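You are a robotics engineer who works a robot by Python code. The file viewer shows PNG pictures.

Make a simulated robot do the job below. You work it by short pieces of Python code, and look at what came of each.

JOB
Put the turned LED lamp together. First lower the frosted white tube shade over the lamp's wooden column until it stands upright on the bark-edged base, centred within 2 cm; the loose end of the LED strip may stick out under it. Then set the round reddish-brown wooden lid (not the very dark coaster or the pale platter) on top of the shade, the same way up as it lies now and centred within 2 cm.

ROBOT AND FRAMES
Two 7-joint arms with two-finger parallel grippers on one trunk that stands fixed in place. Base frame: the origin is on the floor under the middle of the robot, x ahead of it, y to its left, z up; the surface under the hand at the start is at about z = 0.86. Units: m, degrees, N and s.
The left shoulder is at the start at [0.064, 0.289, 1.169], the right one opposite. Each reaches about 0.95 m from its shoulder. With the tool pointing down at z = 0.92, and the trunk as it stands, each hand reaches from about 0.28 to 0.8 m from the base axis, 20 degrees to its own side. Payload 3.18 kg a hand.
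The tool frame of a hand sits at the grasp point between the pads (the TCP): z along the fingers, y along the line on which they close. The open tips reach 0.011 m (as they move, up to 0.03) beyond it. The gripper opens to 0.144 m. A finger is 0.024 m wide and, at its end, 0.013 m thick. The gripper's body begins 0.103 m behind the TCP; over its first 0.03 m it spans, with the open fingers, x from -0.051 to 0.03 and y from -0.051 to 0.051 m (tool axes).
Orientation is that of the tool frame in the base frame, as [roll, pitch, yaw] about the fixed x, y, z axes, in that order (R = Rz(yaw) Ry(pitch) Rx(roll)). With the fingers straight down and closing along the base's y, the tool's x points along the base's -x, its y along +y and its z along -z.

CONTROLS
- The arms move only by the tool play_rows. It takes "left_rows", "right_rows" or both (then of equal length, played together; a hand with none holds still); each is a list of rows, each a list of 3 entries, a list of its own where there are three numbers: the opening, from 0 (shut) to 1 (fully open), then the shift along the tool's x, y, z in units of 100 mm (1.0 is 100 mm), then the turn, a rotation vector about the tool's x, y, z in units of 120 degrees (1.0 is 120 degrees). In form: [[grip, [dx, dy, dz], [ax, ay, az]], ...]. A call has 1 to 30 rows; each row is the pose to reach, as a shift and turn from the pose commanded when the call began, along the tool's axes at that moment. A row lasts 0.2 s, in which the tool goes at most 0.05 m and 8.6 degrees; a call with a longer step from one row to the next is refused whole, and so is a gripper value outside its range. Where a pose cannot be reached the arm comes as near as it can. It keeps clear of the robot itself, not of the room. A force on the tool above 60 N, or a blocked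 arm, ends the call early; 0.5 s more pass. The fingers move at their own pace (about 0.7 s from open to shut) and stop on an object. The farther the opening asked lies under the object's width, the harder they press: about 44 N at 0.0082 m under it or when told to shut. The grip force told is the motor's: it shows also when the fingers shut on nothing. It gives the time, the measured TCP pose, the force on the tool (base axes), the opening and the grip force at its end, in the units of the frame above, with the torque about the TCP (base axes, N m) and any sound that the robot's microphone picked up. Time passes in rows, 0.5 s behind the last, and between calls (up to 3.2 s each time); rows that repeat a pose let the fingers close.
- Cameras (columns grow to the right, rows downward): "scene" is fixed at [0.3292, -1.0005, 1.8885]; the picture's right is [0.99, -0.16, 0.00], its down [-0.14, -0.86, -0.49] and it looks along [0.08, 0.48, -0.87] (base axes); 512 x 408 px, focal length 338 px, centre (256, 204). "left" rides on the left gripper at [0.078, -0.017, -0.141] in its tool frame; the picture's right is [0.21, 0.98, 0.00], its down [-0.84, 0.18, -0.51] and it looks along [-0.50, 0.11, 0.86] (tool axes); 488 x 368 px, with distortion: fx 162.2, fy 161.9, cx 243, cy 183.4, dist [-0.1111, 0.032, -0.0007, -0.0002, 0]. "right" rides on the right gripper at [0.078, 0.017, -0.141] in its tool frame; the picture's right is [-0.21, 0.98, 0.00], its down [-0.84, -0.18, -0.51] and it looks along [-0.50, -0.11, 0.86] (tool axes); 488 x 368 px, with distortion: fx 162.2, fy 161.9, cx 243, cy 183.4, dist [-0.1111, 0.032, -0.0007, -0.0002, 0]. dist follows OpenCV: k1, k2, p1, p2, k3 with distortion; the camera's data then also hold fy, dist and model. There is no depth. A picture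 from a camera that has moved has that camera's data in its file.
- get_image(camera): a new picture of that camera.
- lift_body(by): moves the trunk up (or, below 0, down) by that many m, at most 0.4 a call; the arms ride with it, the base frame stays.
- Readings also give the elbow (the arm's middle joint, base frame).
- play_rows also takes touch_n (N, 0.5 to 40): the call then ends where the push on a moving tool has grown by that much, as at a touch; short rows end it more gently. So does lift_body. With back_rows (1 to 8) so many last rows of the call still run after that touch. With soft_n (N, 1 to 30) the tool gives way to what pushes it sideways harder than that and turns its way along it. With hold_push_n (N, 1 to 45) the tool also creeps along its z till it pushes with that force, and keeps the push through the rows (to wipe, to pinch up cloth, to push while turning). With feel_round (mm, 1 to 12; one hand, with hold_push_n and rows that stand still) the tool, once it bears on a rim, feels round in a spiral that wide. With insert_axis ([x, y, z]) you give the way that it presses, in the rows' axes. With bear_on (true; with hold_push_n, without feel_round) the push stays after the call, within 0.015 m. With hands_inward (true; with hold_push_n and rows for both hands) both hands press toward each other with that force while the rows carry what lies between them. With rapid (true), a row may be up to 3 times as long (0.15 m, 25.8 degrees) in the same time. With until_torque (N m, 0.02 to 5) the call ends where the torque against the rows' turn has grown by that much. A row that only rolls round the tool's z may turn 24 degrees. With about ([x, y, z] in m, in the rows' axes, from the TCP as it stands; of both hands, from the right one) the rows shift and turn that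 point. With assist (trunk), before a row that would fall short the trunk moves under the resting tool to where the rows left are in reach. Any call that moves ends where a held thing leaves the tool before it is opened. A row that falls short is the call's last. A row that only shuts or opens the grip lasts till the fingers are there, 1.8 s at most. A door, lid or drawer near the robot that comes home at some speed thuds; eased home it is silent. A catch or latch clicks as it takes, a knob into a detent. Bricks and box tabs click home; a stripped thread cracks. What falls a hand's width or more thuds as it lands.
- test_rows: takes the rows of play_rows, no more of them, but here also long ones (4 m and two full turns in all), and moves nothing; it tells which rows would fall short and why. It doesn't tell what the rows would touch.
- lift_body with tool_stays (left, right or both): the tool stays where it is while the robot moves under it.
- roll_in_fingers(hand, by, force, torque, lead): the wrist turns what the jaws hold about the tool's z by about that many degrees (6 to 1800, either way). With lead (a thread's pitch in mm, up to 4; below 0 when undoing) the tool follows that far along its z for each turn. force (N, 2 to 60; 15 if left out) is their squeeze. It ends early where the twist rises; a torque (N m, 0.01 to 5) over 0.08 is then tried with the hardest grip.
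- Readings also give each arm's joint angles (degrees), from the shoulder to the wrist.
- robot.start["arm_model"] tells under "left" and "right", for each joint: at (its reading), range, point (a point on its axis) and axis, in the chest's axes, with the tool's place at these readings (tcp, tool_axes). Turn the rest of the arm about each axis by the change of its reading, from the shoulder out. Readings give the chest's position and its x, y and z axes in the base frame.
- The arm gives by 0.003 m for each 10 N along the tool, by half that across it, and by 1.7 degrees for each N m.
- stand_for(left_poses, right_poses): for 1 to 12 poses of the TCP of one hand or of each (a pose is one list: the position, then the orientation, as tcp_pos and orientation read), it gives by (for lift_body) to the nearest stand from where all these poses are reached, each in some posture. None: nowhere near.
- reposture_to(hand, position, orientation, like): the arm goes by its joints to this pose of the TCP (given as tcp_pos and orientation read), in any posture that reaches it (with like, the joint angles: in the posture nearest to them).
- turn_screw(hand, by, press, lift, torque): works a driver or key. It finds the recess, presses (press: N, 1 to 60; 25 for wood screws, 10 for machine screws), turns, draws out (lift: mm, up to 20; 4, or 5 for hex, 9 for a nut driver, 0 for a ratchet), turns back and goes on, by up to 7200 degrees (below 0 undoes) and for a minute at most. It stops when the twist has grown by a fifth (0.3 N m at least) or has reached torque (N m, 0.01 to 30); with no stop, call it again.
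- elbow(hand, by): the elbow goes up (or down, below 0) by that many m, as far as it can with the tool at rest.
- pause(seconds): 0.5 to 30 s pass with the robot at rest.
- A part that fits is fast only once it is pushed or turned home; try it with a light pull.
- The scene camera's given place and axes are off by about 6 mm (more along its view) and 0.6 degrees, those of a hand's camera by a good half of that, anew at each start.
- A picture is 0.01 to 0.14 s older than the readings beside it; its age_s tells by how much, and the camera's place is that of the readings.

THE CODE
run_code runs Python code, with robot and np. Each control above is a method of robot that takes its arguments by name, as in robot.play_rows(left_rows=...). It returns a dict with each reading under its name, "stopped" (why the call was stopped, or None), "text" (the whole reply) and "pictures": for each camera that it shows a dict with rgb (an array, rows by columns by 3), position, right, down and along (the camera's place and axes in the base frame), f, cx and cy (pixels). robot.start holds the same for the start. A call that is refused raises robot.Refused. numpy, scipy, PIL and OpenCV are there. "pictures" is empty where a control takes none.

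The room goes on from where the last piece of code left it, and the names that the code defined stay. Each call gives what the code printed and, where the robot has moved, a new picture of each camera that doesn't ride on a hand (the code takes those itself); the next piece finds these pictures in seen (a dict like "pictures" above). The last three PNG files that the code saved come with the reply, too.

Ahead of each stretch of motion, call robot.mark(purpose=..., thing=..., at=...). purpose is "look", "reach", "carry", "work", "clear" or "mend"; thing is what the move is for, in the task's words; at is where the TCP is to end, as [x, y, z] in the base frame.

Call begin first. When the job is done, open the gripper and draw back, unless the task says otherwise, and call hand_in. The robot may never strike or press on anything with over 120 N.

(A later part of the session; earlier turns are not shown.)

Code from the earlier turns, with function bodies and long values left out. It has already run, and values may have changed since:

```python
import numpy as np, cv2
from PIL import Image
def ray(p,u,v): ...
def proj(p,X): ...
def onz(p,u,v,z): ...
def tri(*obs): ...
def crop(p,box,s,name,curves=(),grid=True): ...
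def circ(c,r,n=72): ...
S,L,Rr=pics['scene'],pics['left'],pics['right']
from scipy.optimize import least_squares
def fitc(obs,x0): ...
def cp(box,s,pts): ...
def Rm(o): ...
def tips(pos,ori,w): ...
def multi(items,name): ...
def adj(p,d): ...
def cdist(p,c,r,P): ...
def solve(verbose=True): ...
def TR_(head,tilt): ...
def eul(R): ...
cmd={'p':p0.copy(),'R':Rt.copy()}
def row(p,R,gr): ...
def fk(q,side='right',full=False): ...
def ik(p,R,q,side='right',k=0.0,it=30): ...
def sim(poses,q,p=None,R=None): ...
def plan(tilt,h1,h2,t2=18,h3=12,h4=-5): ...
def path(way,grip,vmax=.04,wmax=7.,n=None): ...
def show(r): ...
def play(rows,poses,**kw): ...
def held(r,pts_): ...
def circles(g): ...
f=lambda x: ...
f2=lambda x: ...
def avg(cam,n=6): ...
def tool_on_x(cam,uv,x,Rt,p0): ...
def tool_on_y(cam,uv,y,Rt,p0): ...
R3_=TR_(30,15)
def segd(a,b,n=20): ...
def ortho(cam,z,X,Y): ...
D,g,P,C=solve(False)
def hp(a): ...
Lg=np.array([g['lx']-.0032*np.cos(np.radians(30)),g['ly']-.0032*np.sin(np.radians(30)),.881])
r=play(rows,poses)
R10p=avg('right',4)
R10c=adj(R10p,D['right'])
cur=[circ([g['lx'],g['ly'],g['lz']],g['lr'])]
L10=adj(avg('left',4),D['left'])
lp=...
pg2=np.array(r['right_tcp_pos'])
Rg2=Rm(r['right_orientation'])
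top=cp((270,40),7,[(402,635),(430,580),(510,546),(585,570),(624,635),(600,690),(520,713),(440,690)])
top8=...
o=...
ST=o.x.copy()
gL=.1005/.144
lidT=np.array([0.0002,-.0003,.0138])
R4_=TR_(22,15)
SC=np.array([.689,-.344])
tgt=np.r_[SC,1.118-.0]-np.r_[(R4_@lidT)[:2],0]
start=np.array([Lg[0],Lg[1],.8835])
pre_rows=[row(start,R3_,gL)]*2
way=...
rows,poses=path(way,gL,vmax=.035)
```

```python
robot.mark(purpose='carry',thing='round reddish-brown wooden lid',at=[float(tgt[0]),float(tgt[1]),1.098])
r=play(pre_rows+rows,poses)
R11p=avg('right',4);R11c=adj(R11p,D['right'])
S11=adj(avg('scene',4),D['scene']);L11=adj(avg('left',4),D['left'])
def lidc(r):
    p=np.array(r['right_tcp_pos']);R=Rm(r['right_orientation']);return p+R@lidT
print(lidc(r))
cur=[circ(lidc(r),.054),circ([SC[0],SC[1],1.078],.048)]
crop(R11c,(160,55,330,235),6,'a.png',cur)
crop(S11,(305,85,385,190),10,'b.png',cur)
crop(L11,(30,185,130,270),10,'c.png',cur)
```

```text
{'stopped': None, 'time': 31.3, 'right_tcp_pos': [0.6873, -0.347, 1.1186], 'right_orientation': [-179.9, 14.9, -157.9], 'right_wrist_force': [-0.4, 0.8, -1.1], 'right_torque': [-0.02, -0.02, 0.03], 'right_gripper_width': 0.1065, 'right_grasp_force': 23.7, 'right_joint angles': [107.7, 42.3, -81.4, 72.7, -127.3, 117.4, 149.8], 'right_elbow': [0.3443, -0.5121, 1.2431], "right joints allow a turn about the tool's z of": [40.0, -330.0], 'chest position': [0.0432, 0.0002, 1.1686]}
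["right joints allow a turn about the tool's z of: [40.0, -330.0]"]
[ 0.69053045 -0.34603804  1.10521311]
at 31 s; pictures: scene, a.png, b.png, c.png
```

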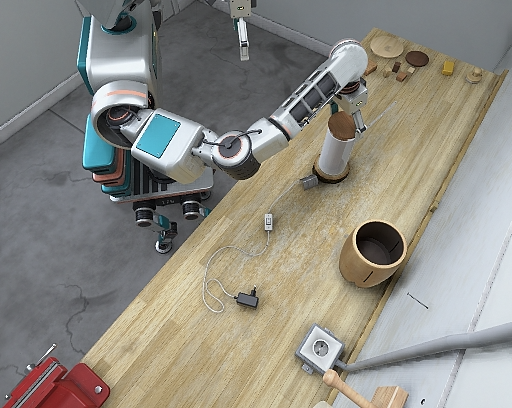

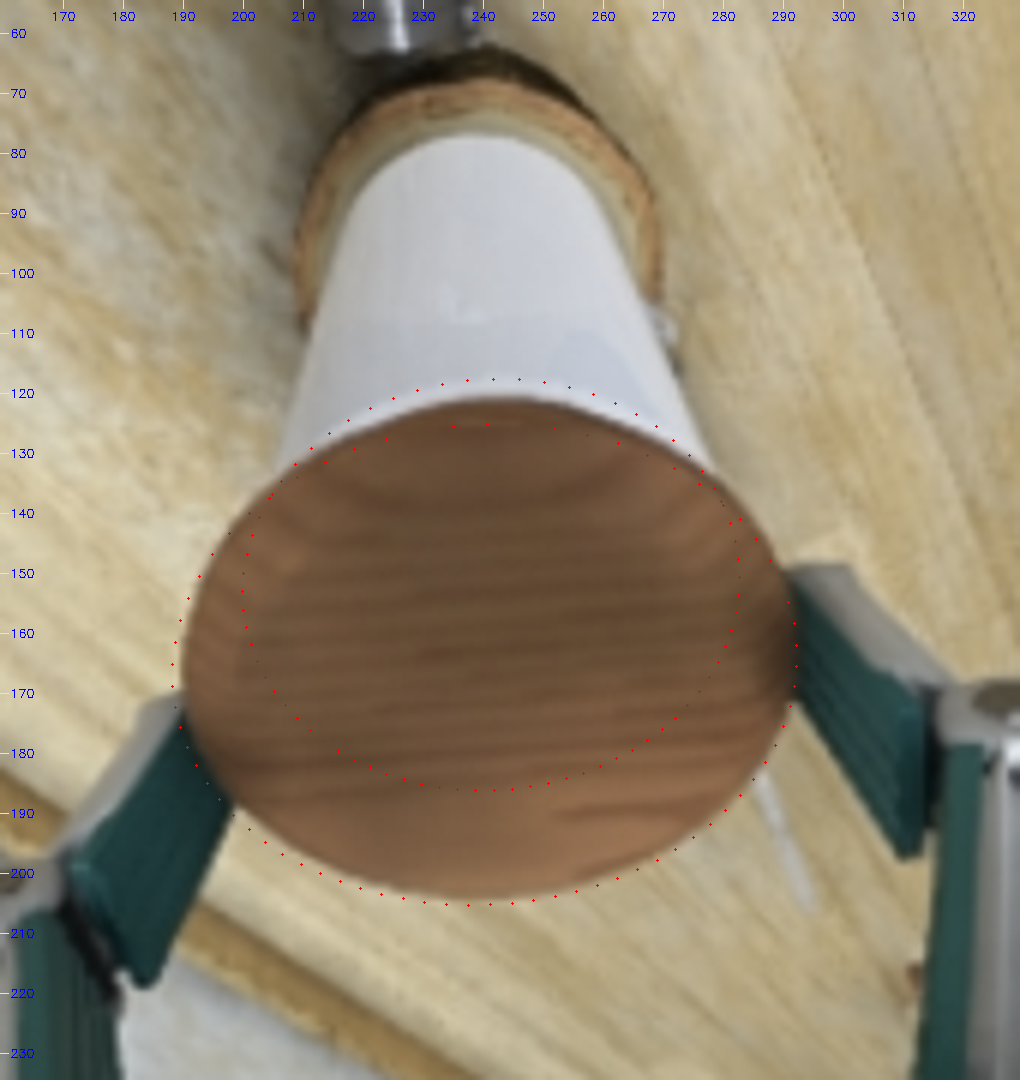

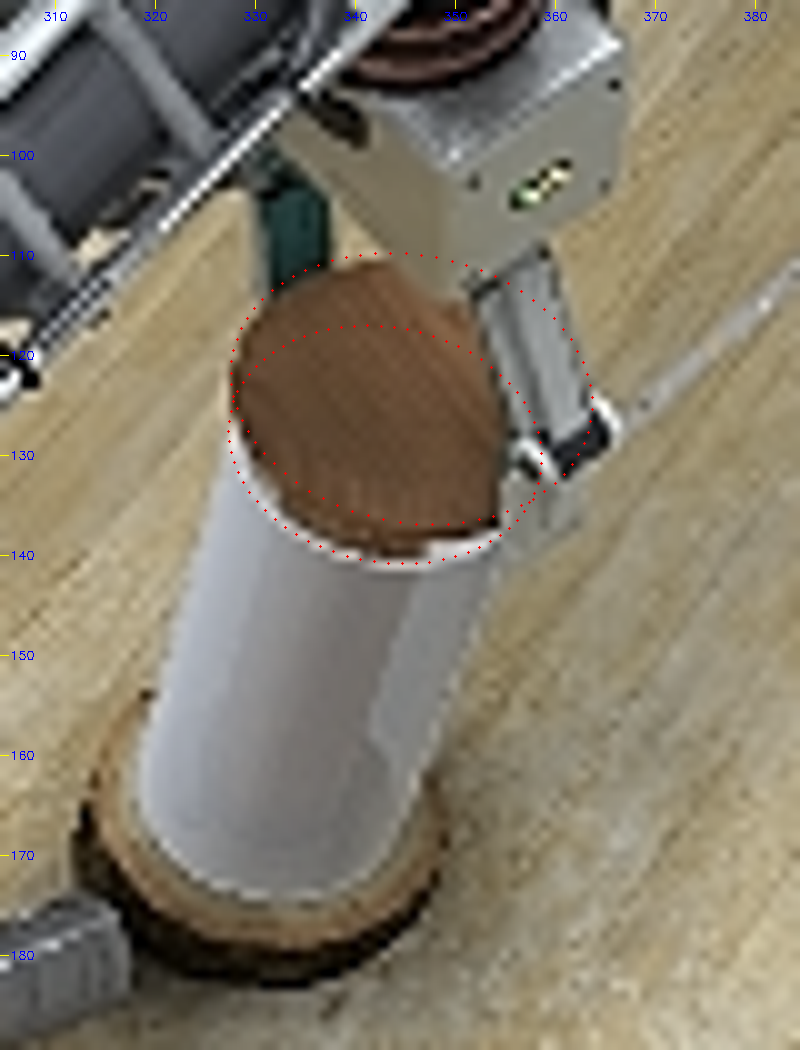

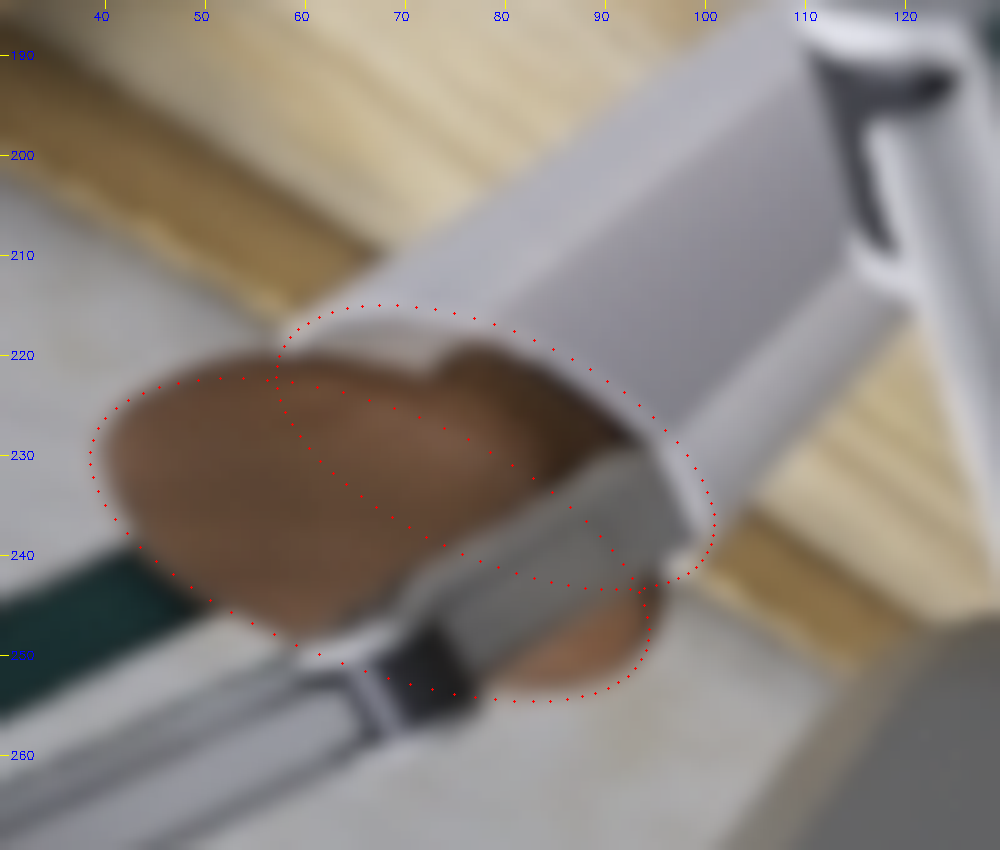

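```python
lidT=np.array([-.0008,-.0003,.0158])
t2=np.r_[SC,0]-np.r_[(R4_@lidT)[:2],0];print(t2)
poses=[(np.array([t2[0],t2[1],z]),R4_) for z in [1.114,1.110,1.107]+list(np.arange(1.105,1.084,-.002))]
rows=[row(p,R,gL) for p,R in poses]
r=play(rows,poses,touch_n=2.5)
R12c=adj(avg('right',4),D['right'])
S12=adj(avg('scene',4),D['scene']);L12=adj(avg('left',4),D['left'])
print(lidc(r))
cur=[circ(lidc(r),.054),circ([SC[0],SC[1],1.078],.048)]
crop(R12c,(160,55,330,235),6,'a.png',cur)
crop(S12,(305,85,385,190),10,'b.png')
crop(L12,(30,185,130,270),10,'c.png')
```

```text
[ 0.68437957 -0.34554321  0.        ]
{'stopped': "stopped in row 8 (right hand): the force on the tool changed by as much as was asked; the commanded pose now lies on the row's line, as far along as the tool got", 'time': 33.4, 'right_tcp_pos': [0.6853, -0.3465, 1.1029], 'right_orientation': [-180.0, 14.8, -158.0], 'right_wrist_force': [-0.5, 0.2, -1.0], 'right_torque': [0.0, 0.0, -0.02], 'right_gripper_width': 0.1065, 'right_grasp_force': 24.4, 'right_joint angles': [105.8, 43.2, -80.8, 74.5, -127.4, 116.0, 151.4], 'right_elbow': [0.3411, -0.5147, 1.2326], "right joints allow a turn about the tool's z of": [40.0, -330.0], 'chest position': [0.043, 0.0005, 1.1686]}
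["right joints allow a turn about the tool's z of: [40.0, -330.0]", "stopped in row 8 (right hand): the force on the tool changed by as much as was asked; the commanded pose now lies on the row's line, as far along as the tool got"]
[ 0.68987167 -0.34497648  1.08782855]
at 33 s; pictures: scene, a.png, b.png, c.png
```

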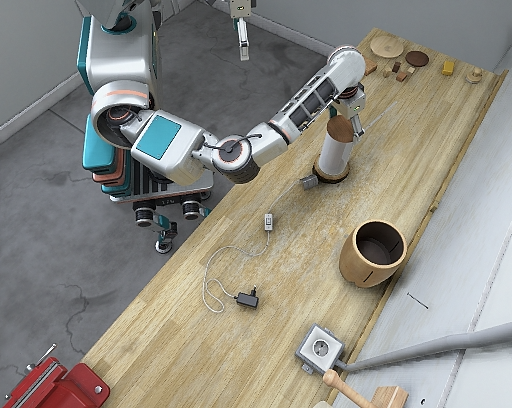

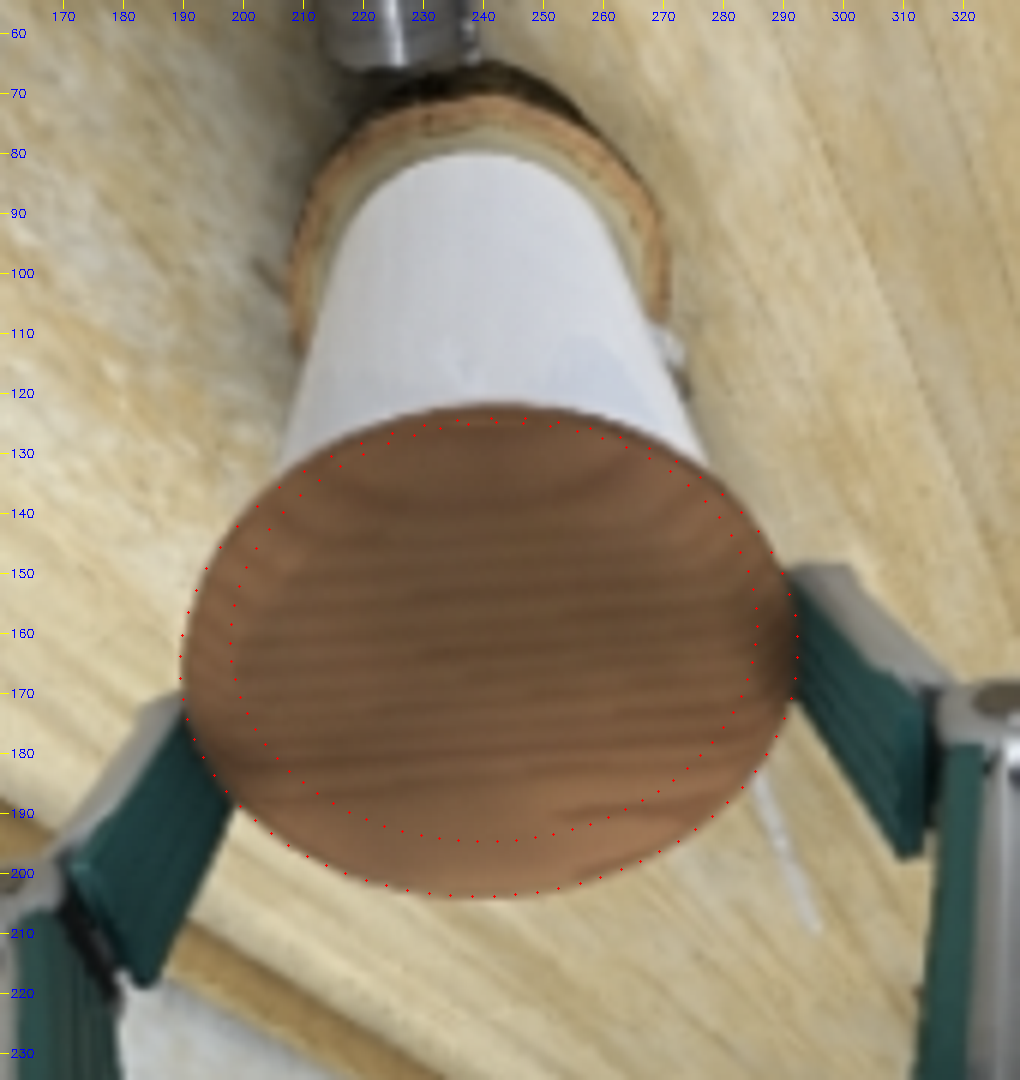

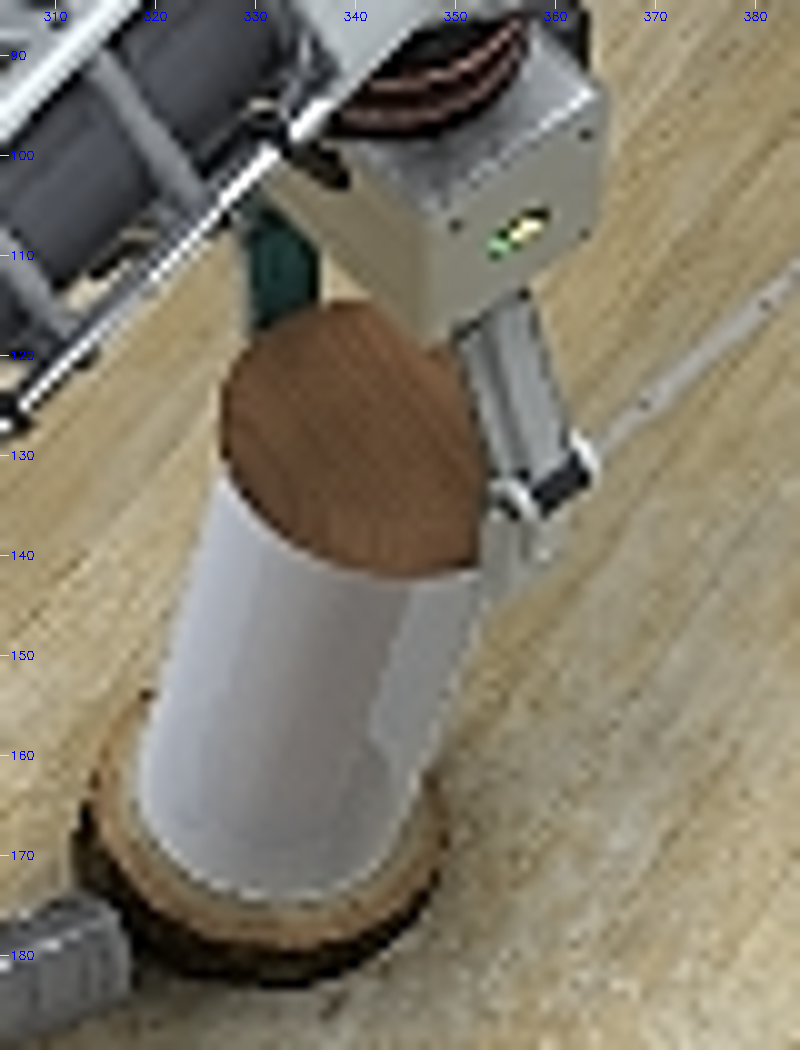

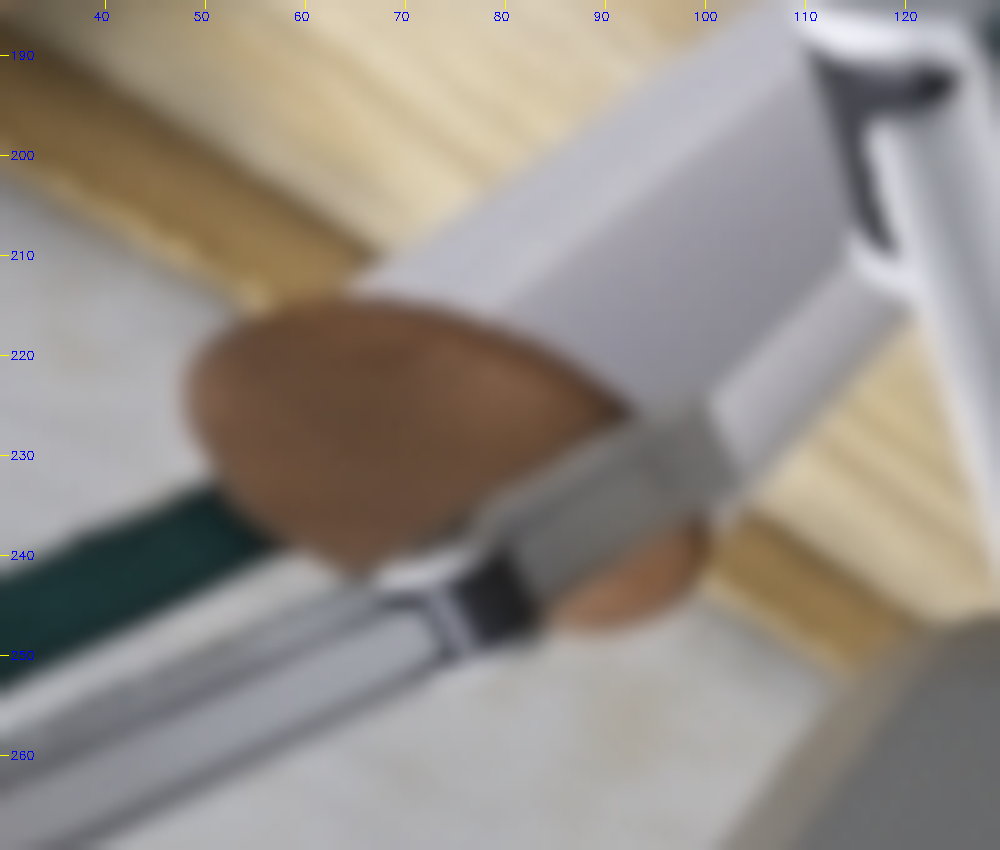

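```python
cmd['R']=R4_.copy()
p1=cmd['p'].copy()
end=np.array([.57,-.375,1.235])
robot.mark(purpose='clear',thing='round reddish-brown wooden lid',at=list(map(float,end)))
pre_rows=[row(p1+[0,0,-.0007],R4_,w) for w in(.76,.85,.95)]
rows,poses=path([(p1-R4_[:,2]*.05,R4_),(end,TR_(20,15))],1.,vmax=.035)
print(robot.test_rows(right_rows=pre_rows+rows)['text'])
r=play(pre_rows+rows,poses)
R13c=adj(avg('right',4),D['right'])
S13=adj(avg('scene',4),D['scene']);L13=adj(avg('left',4),D['left'])
crop(R13c,(170,100,310,240),7,'a.png')
crop(S13,(305,95,385,190),10,'b.png')
crop(L13,(30,160,150,270),8,'c.png')
```

```text
every row is in reach
{'stopped': None, 'time': 36.5, 'right_tcp_pos': [0.568, -0.3765, 1.2345], 'right_orientation': [-179.9, 15.2, -160.1], 'right_wrist_force': [-0.4, 0.2, 0.5], 'right_torque': [0.02, -0.03, -0.01], 'right_gripper_width': 0.1436, 'right_grasp_force': 0.1, 'right_joint angles': [124.4, 52.8, -83.8, 86.9, -127.1, 135.4, 147.5], 'right_elbow': [0.2737, -0.5594, 1.2982], "right joints allow a turn about the tool's z of": [40.0, -320.0], 'chest position': [0.0429, 0.0004, 1.1686]}
["right joints allow a turn about the tool's z of: [40.0, -320.0]"]
at 37 s; pictures: scene, a.png, b.png, c.png
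```

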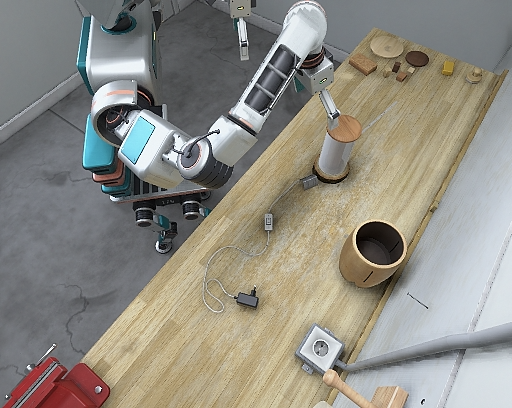

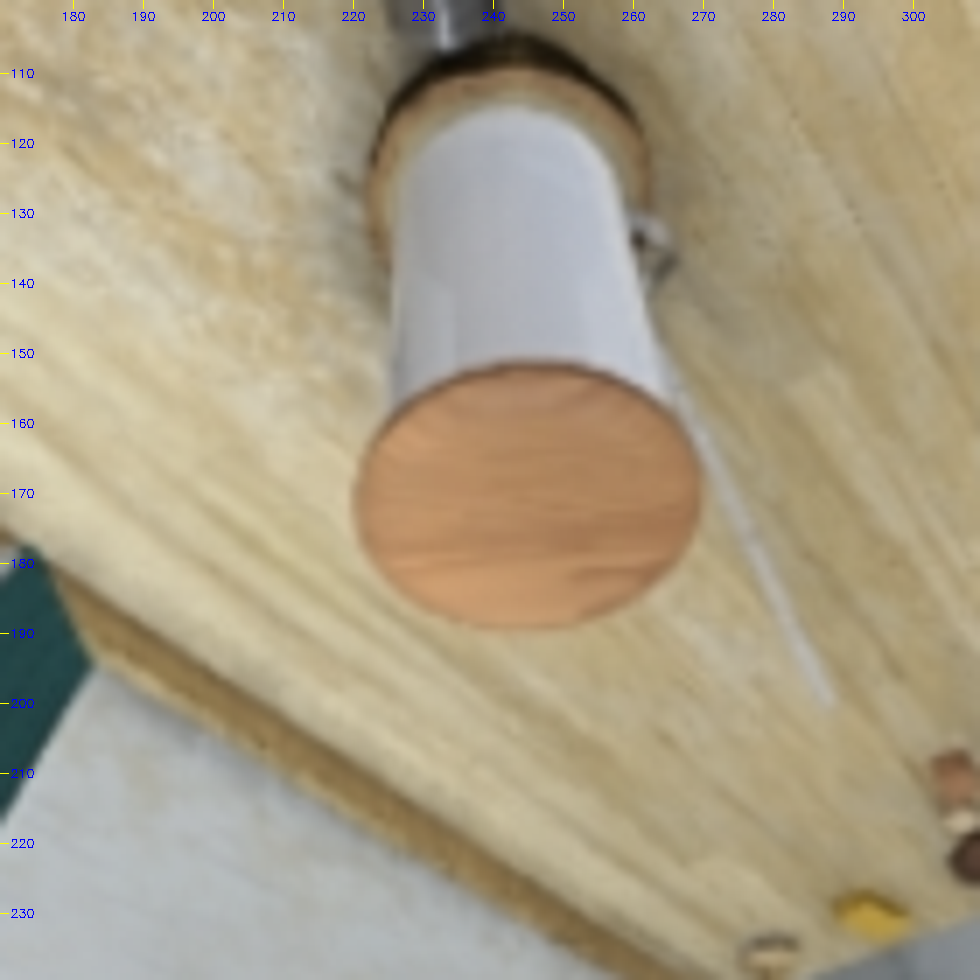

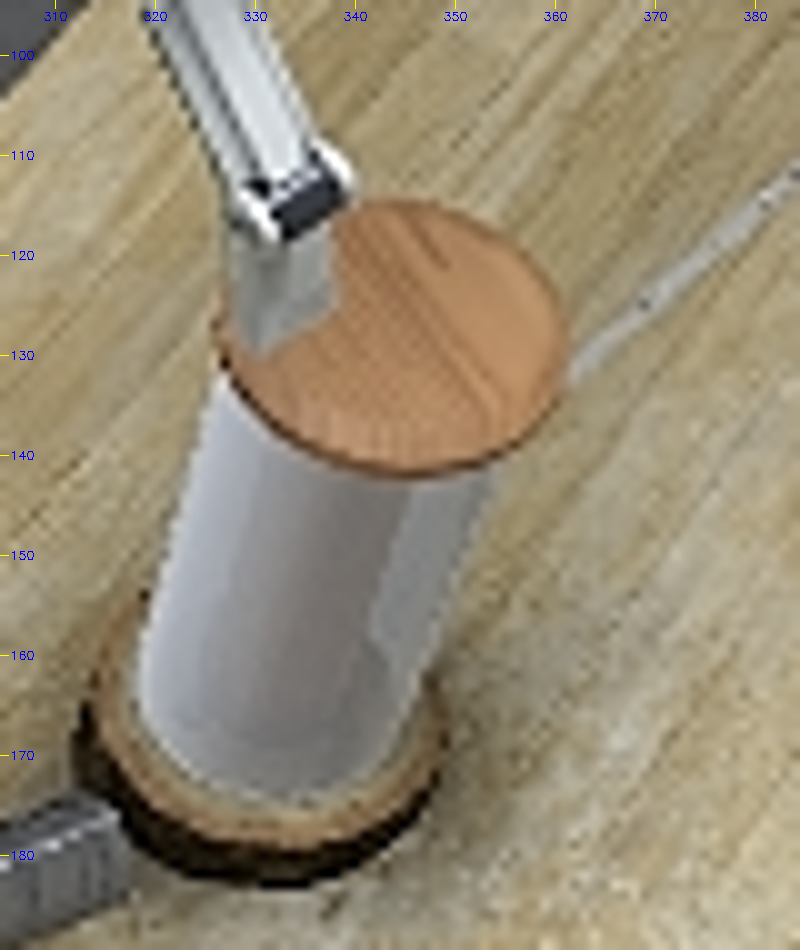

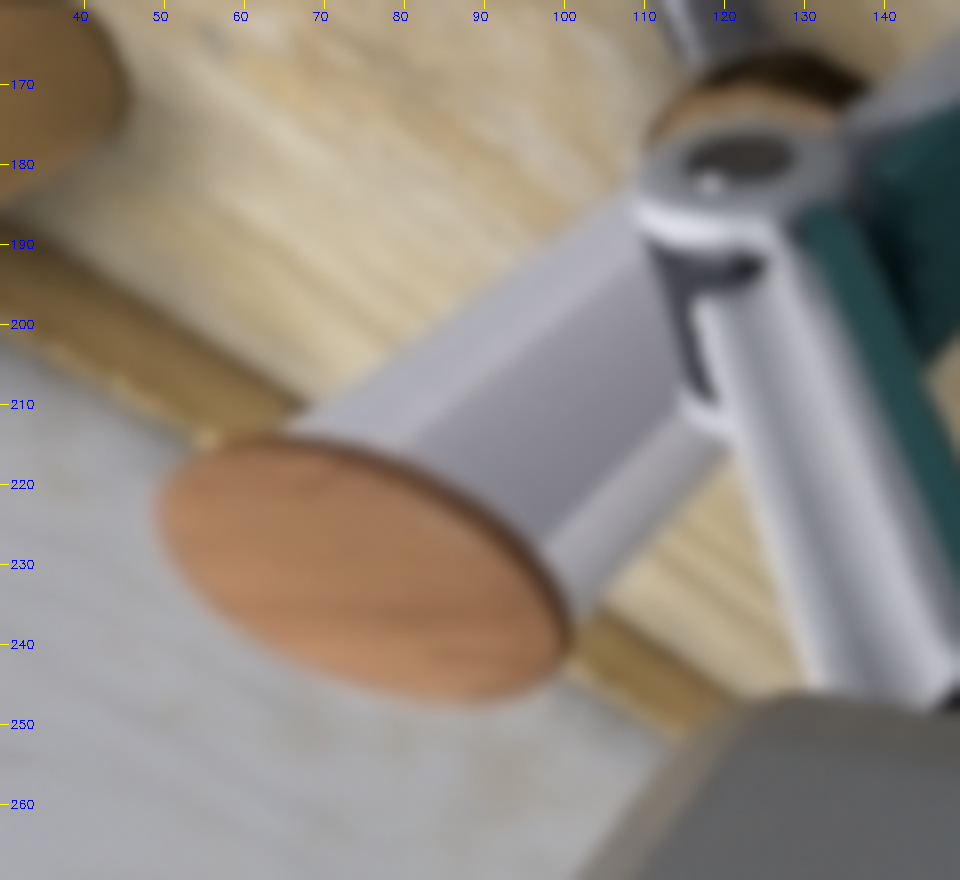

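```python
a=cp((170,100),7,[(354,500),(400,405),(530,360),(650,395),(703,485),(650,590),(525,631),(410,595)])
b=cp((305,95),10,[(212,325),(270,430),(410,478),(520,440),(568,340),(520,245),(400,198)])
c=cp((30,160),8,[(153,515),(260,435),(430,470),(572,630),(470,706),(290,660)])
o=least_squares(lambda x:np.r_[cdist(R13c,x[:3],x[3],a),cdist(S13,x[:3],x[3],b),cdist(L13,x[:3],x[3],c)],[.689,-.344,1.087,.054],x_scale=.01)
print('lid',o.x,'rms px',np.sqrt(np.mean(o.fun**2)))
print('lid-shade mm',1000*np.linalg.norm(o.x[:2]-ST[:2]),'shade-column mm',1000*np.linalg.norm(ST[:2]-[g['cx'],g['cy']]),'shade-base mm',1000*np.linalg.norm(ST[:2]-[g['bx'],g['by']]))
d=np.abs(S13['rgb'].astype(float)-S['rgb']).mean(-1)
Image.fromarray(np.concatenate([S13['rgb'],np.repeat(np.clip(d*4,0,255).astype(np.uint8)[...,None],3,-1)],1)).resize((1536,612)).save('a.png')
```

```text
lid [ 0.68800894 -0.34534497  1.08518849  0.05547512] rms px 0.5883353094901087
lid-shade mm 3.0123272379752932 shade-column mm 3.0613927539386063 shade-base mm 3.3789956729031356
at 37 s; pictures: a.png
```

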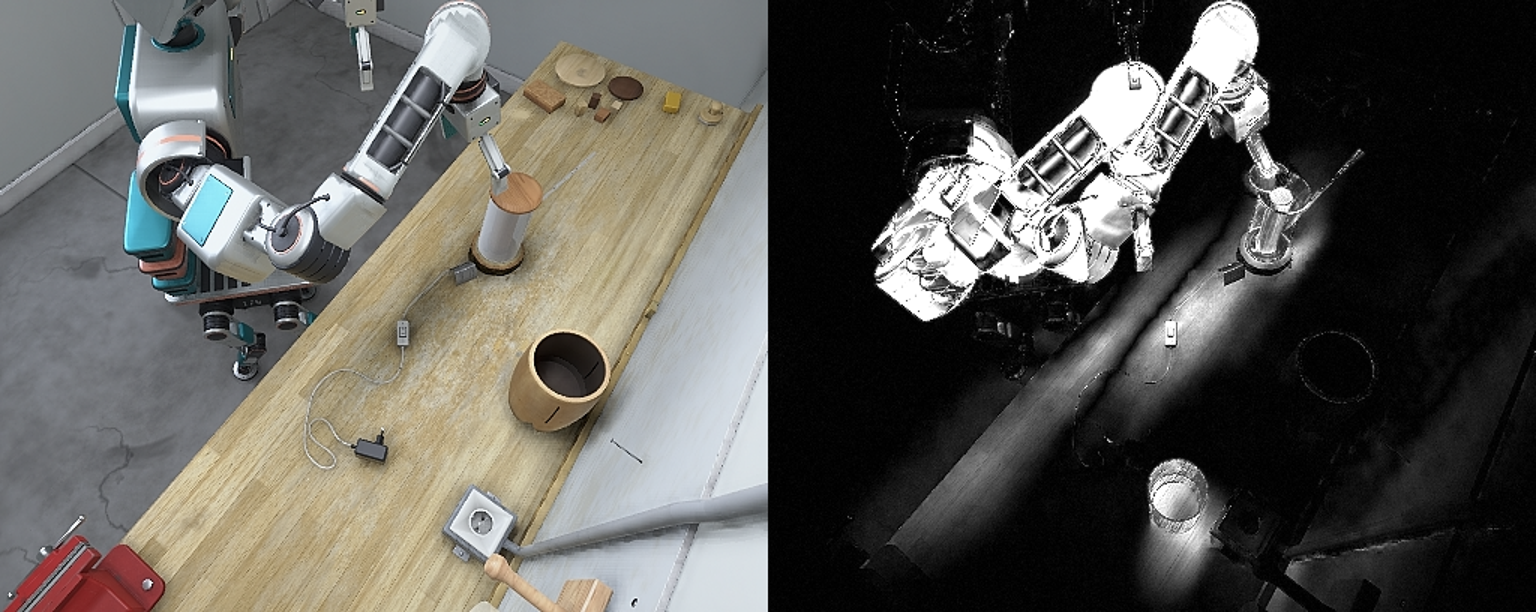

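Request:
hand_in()

```text
Handed in.
```

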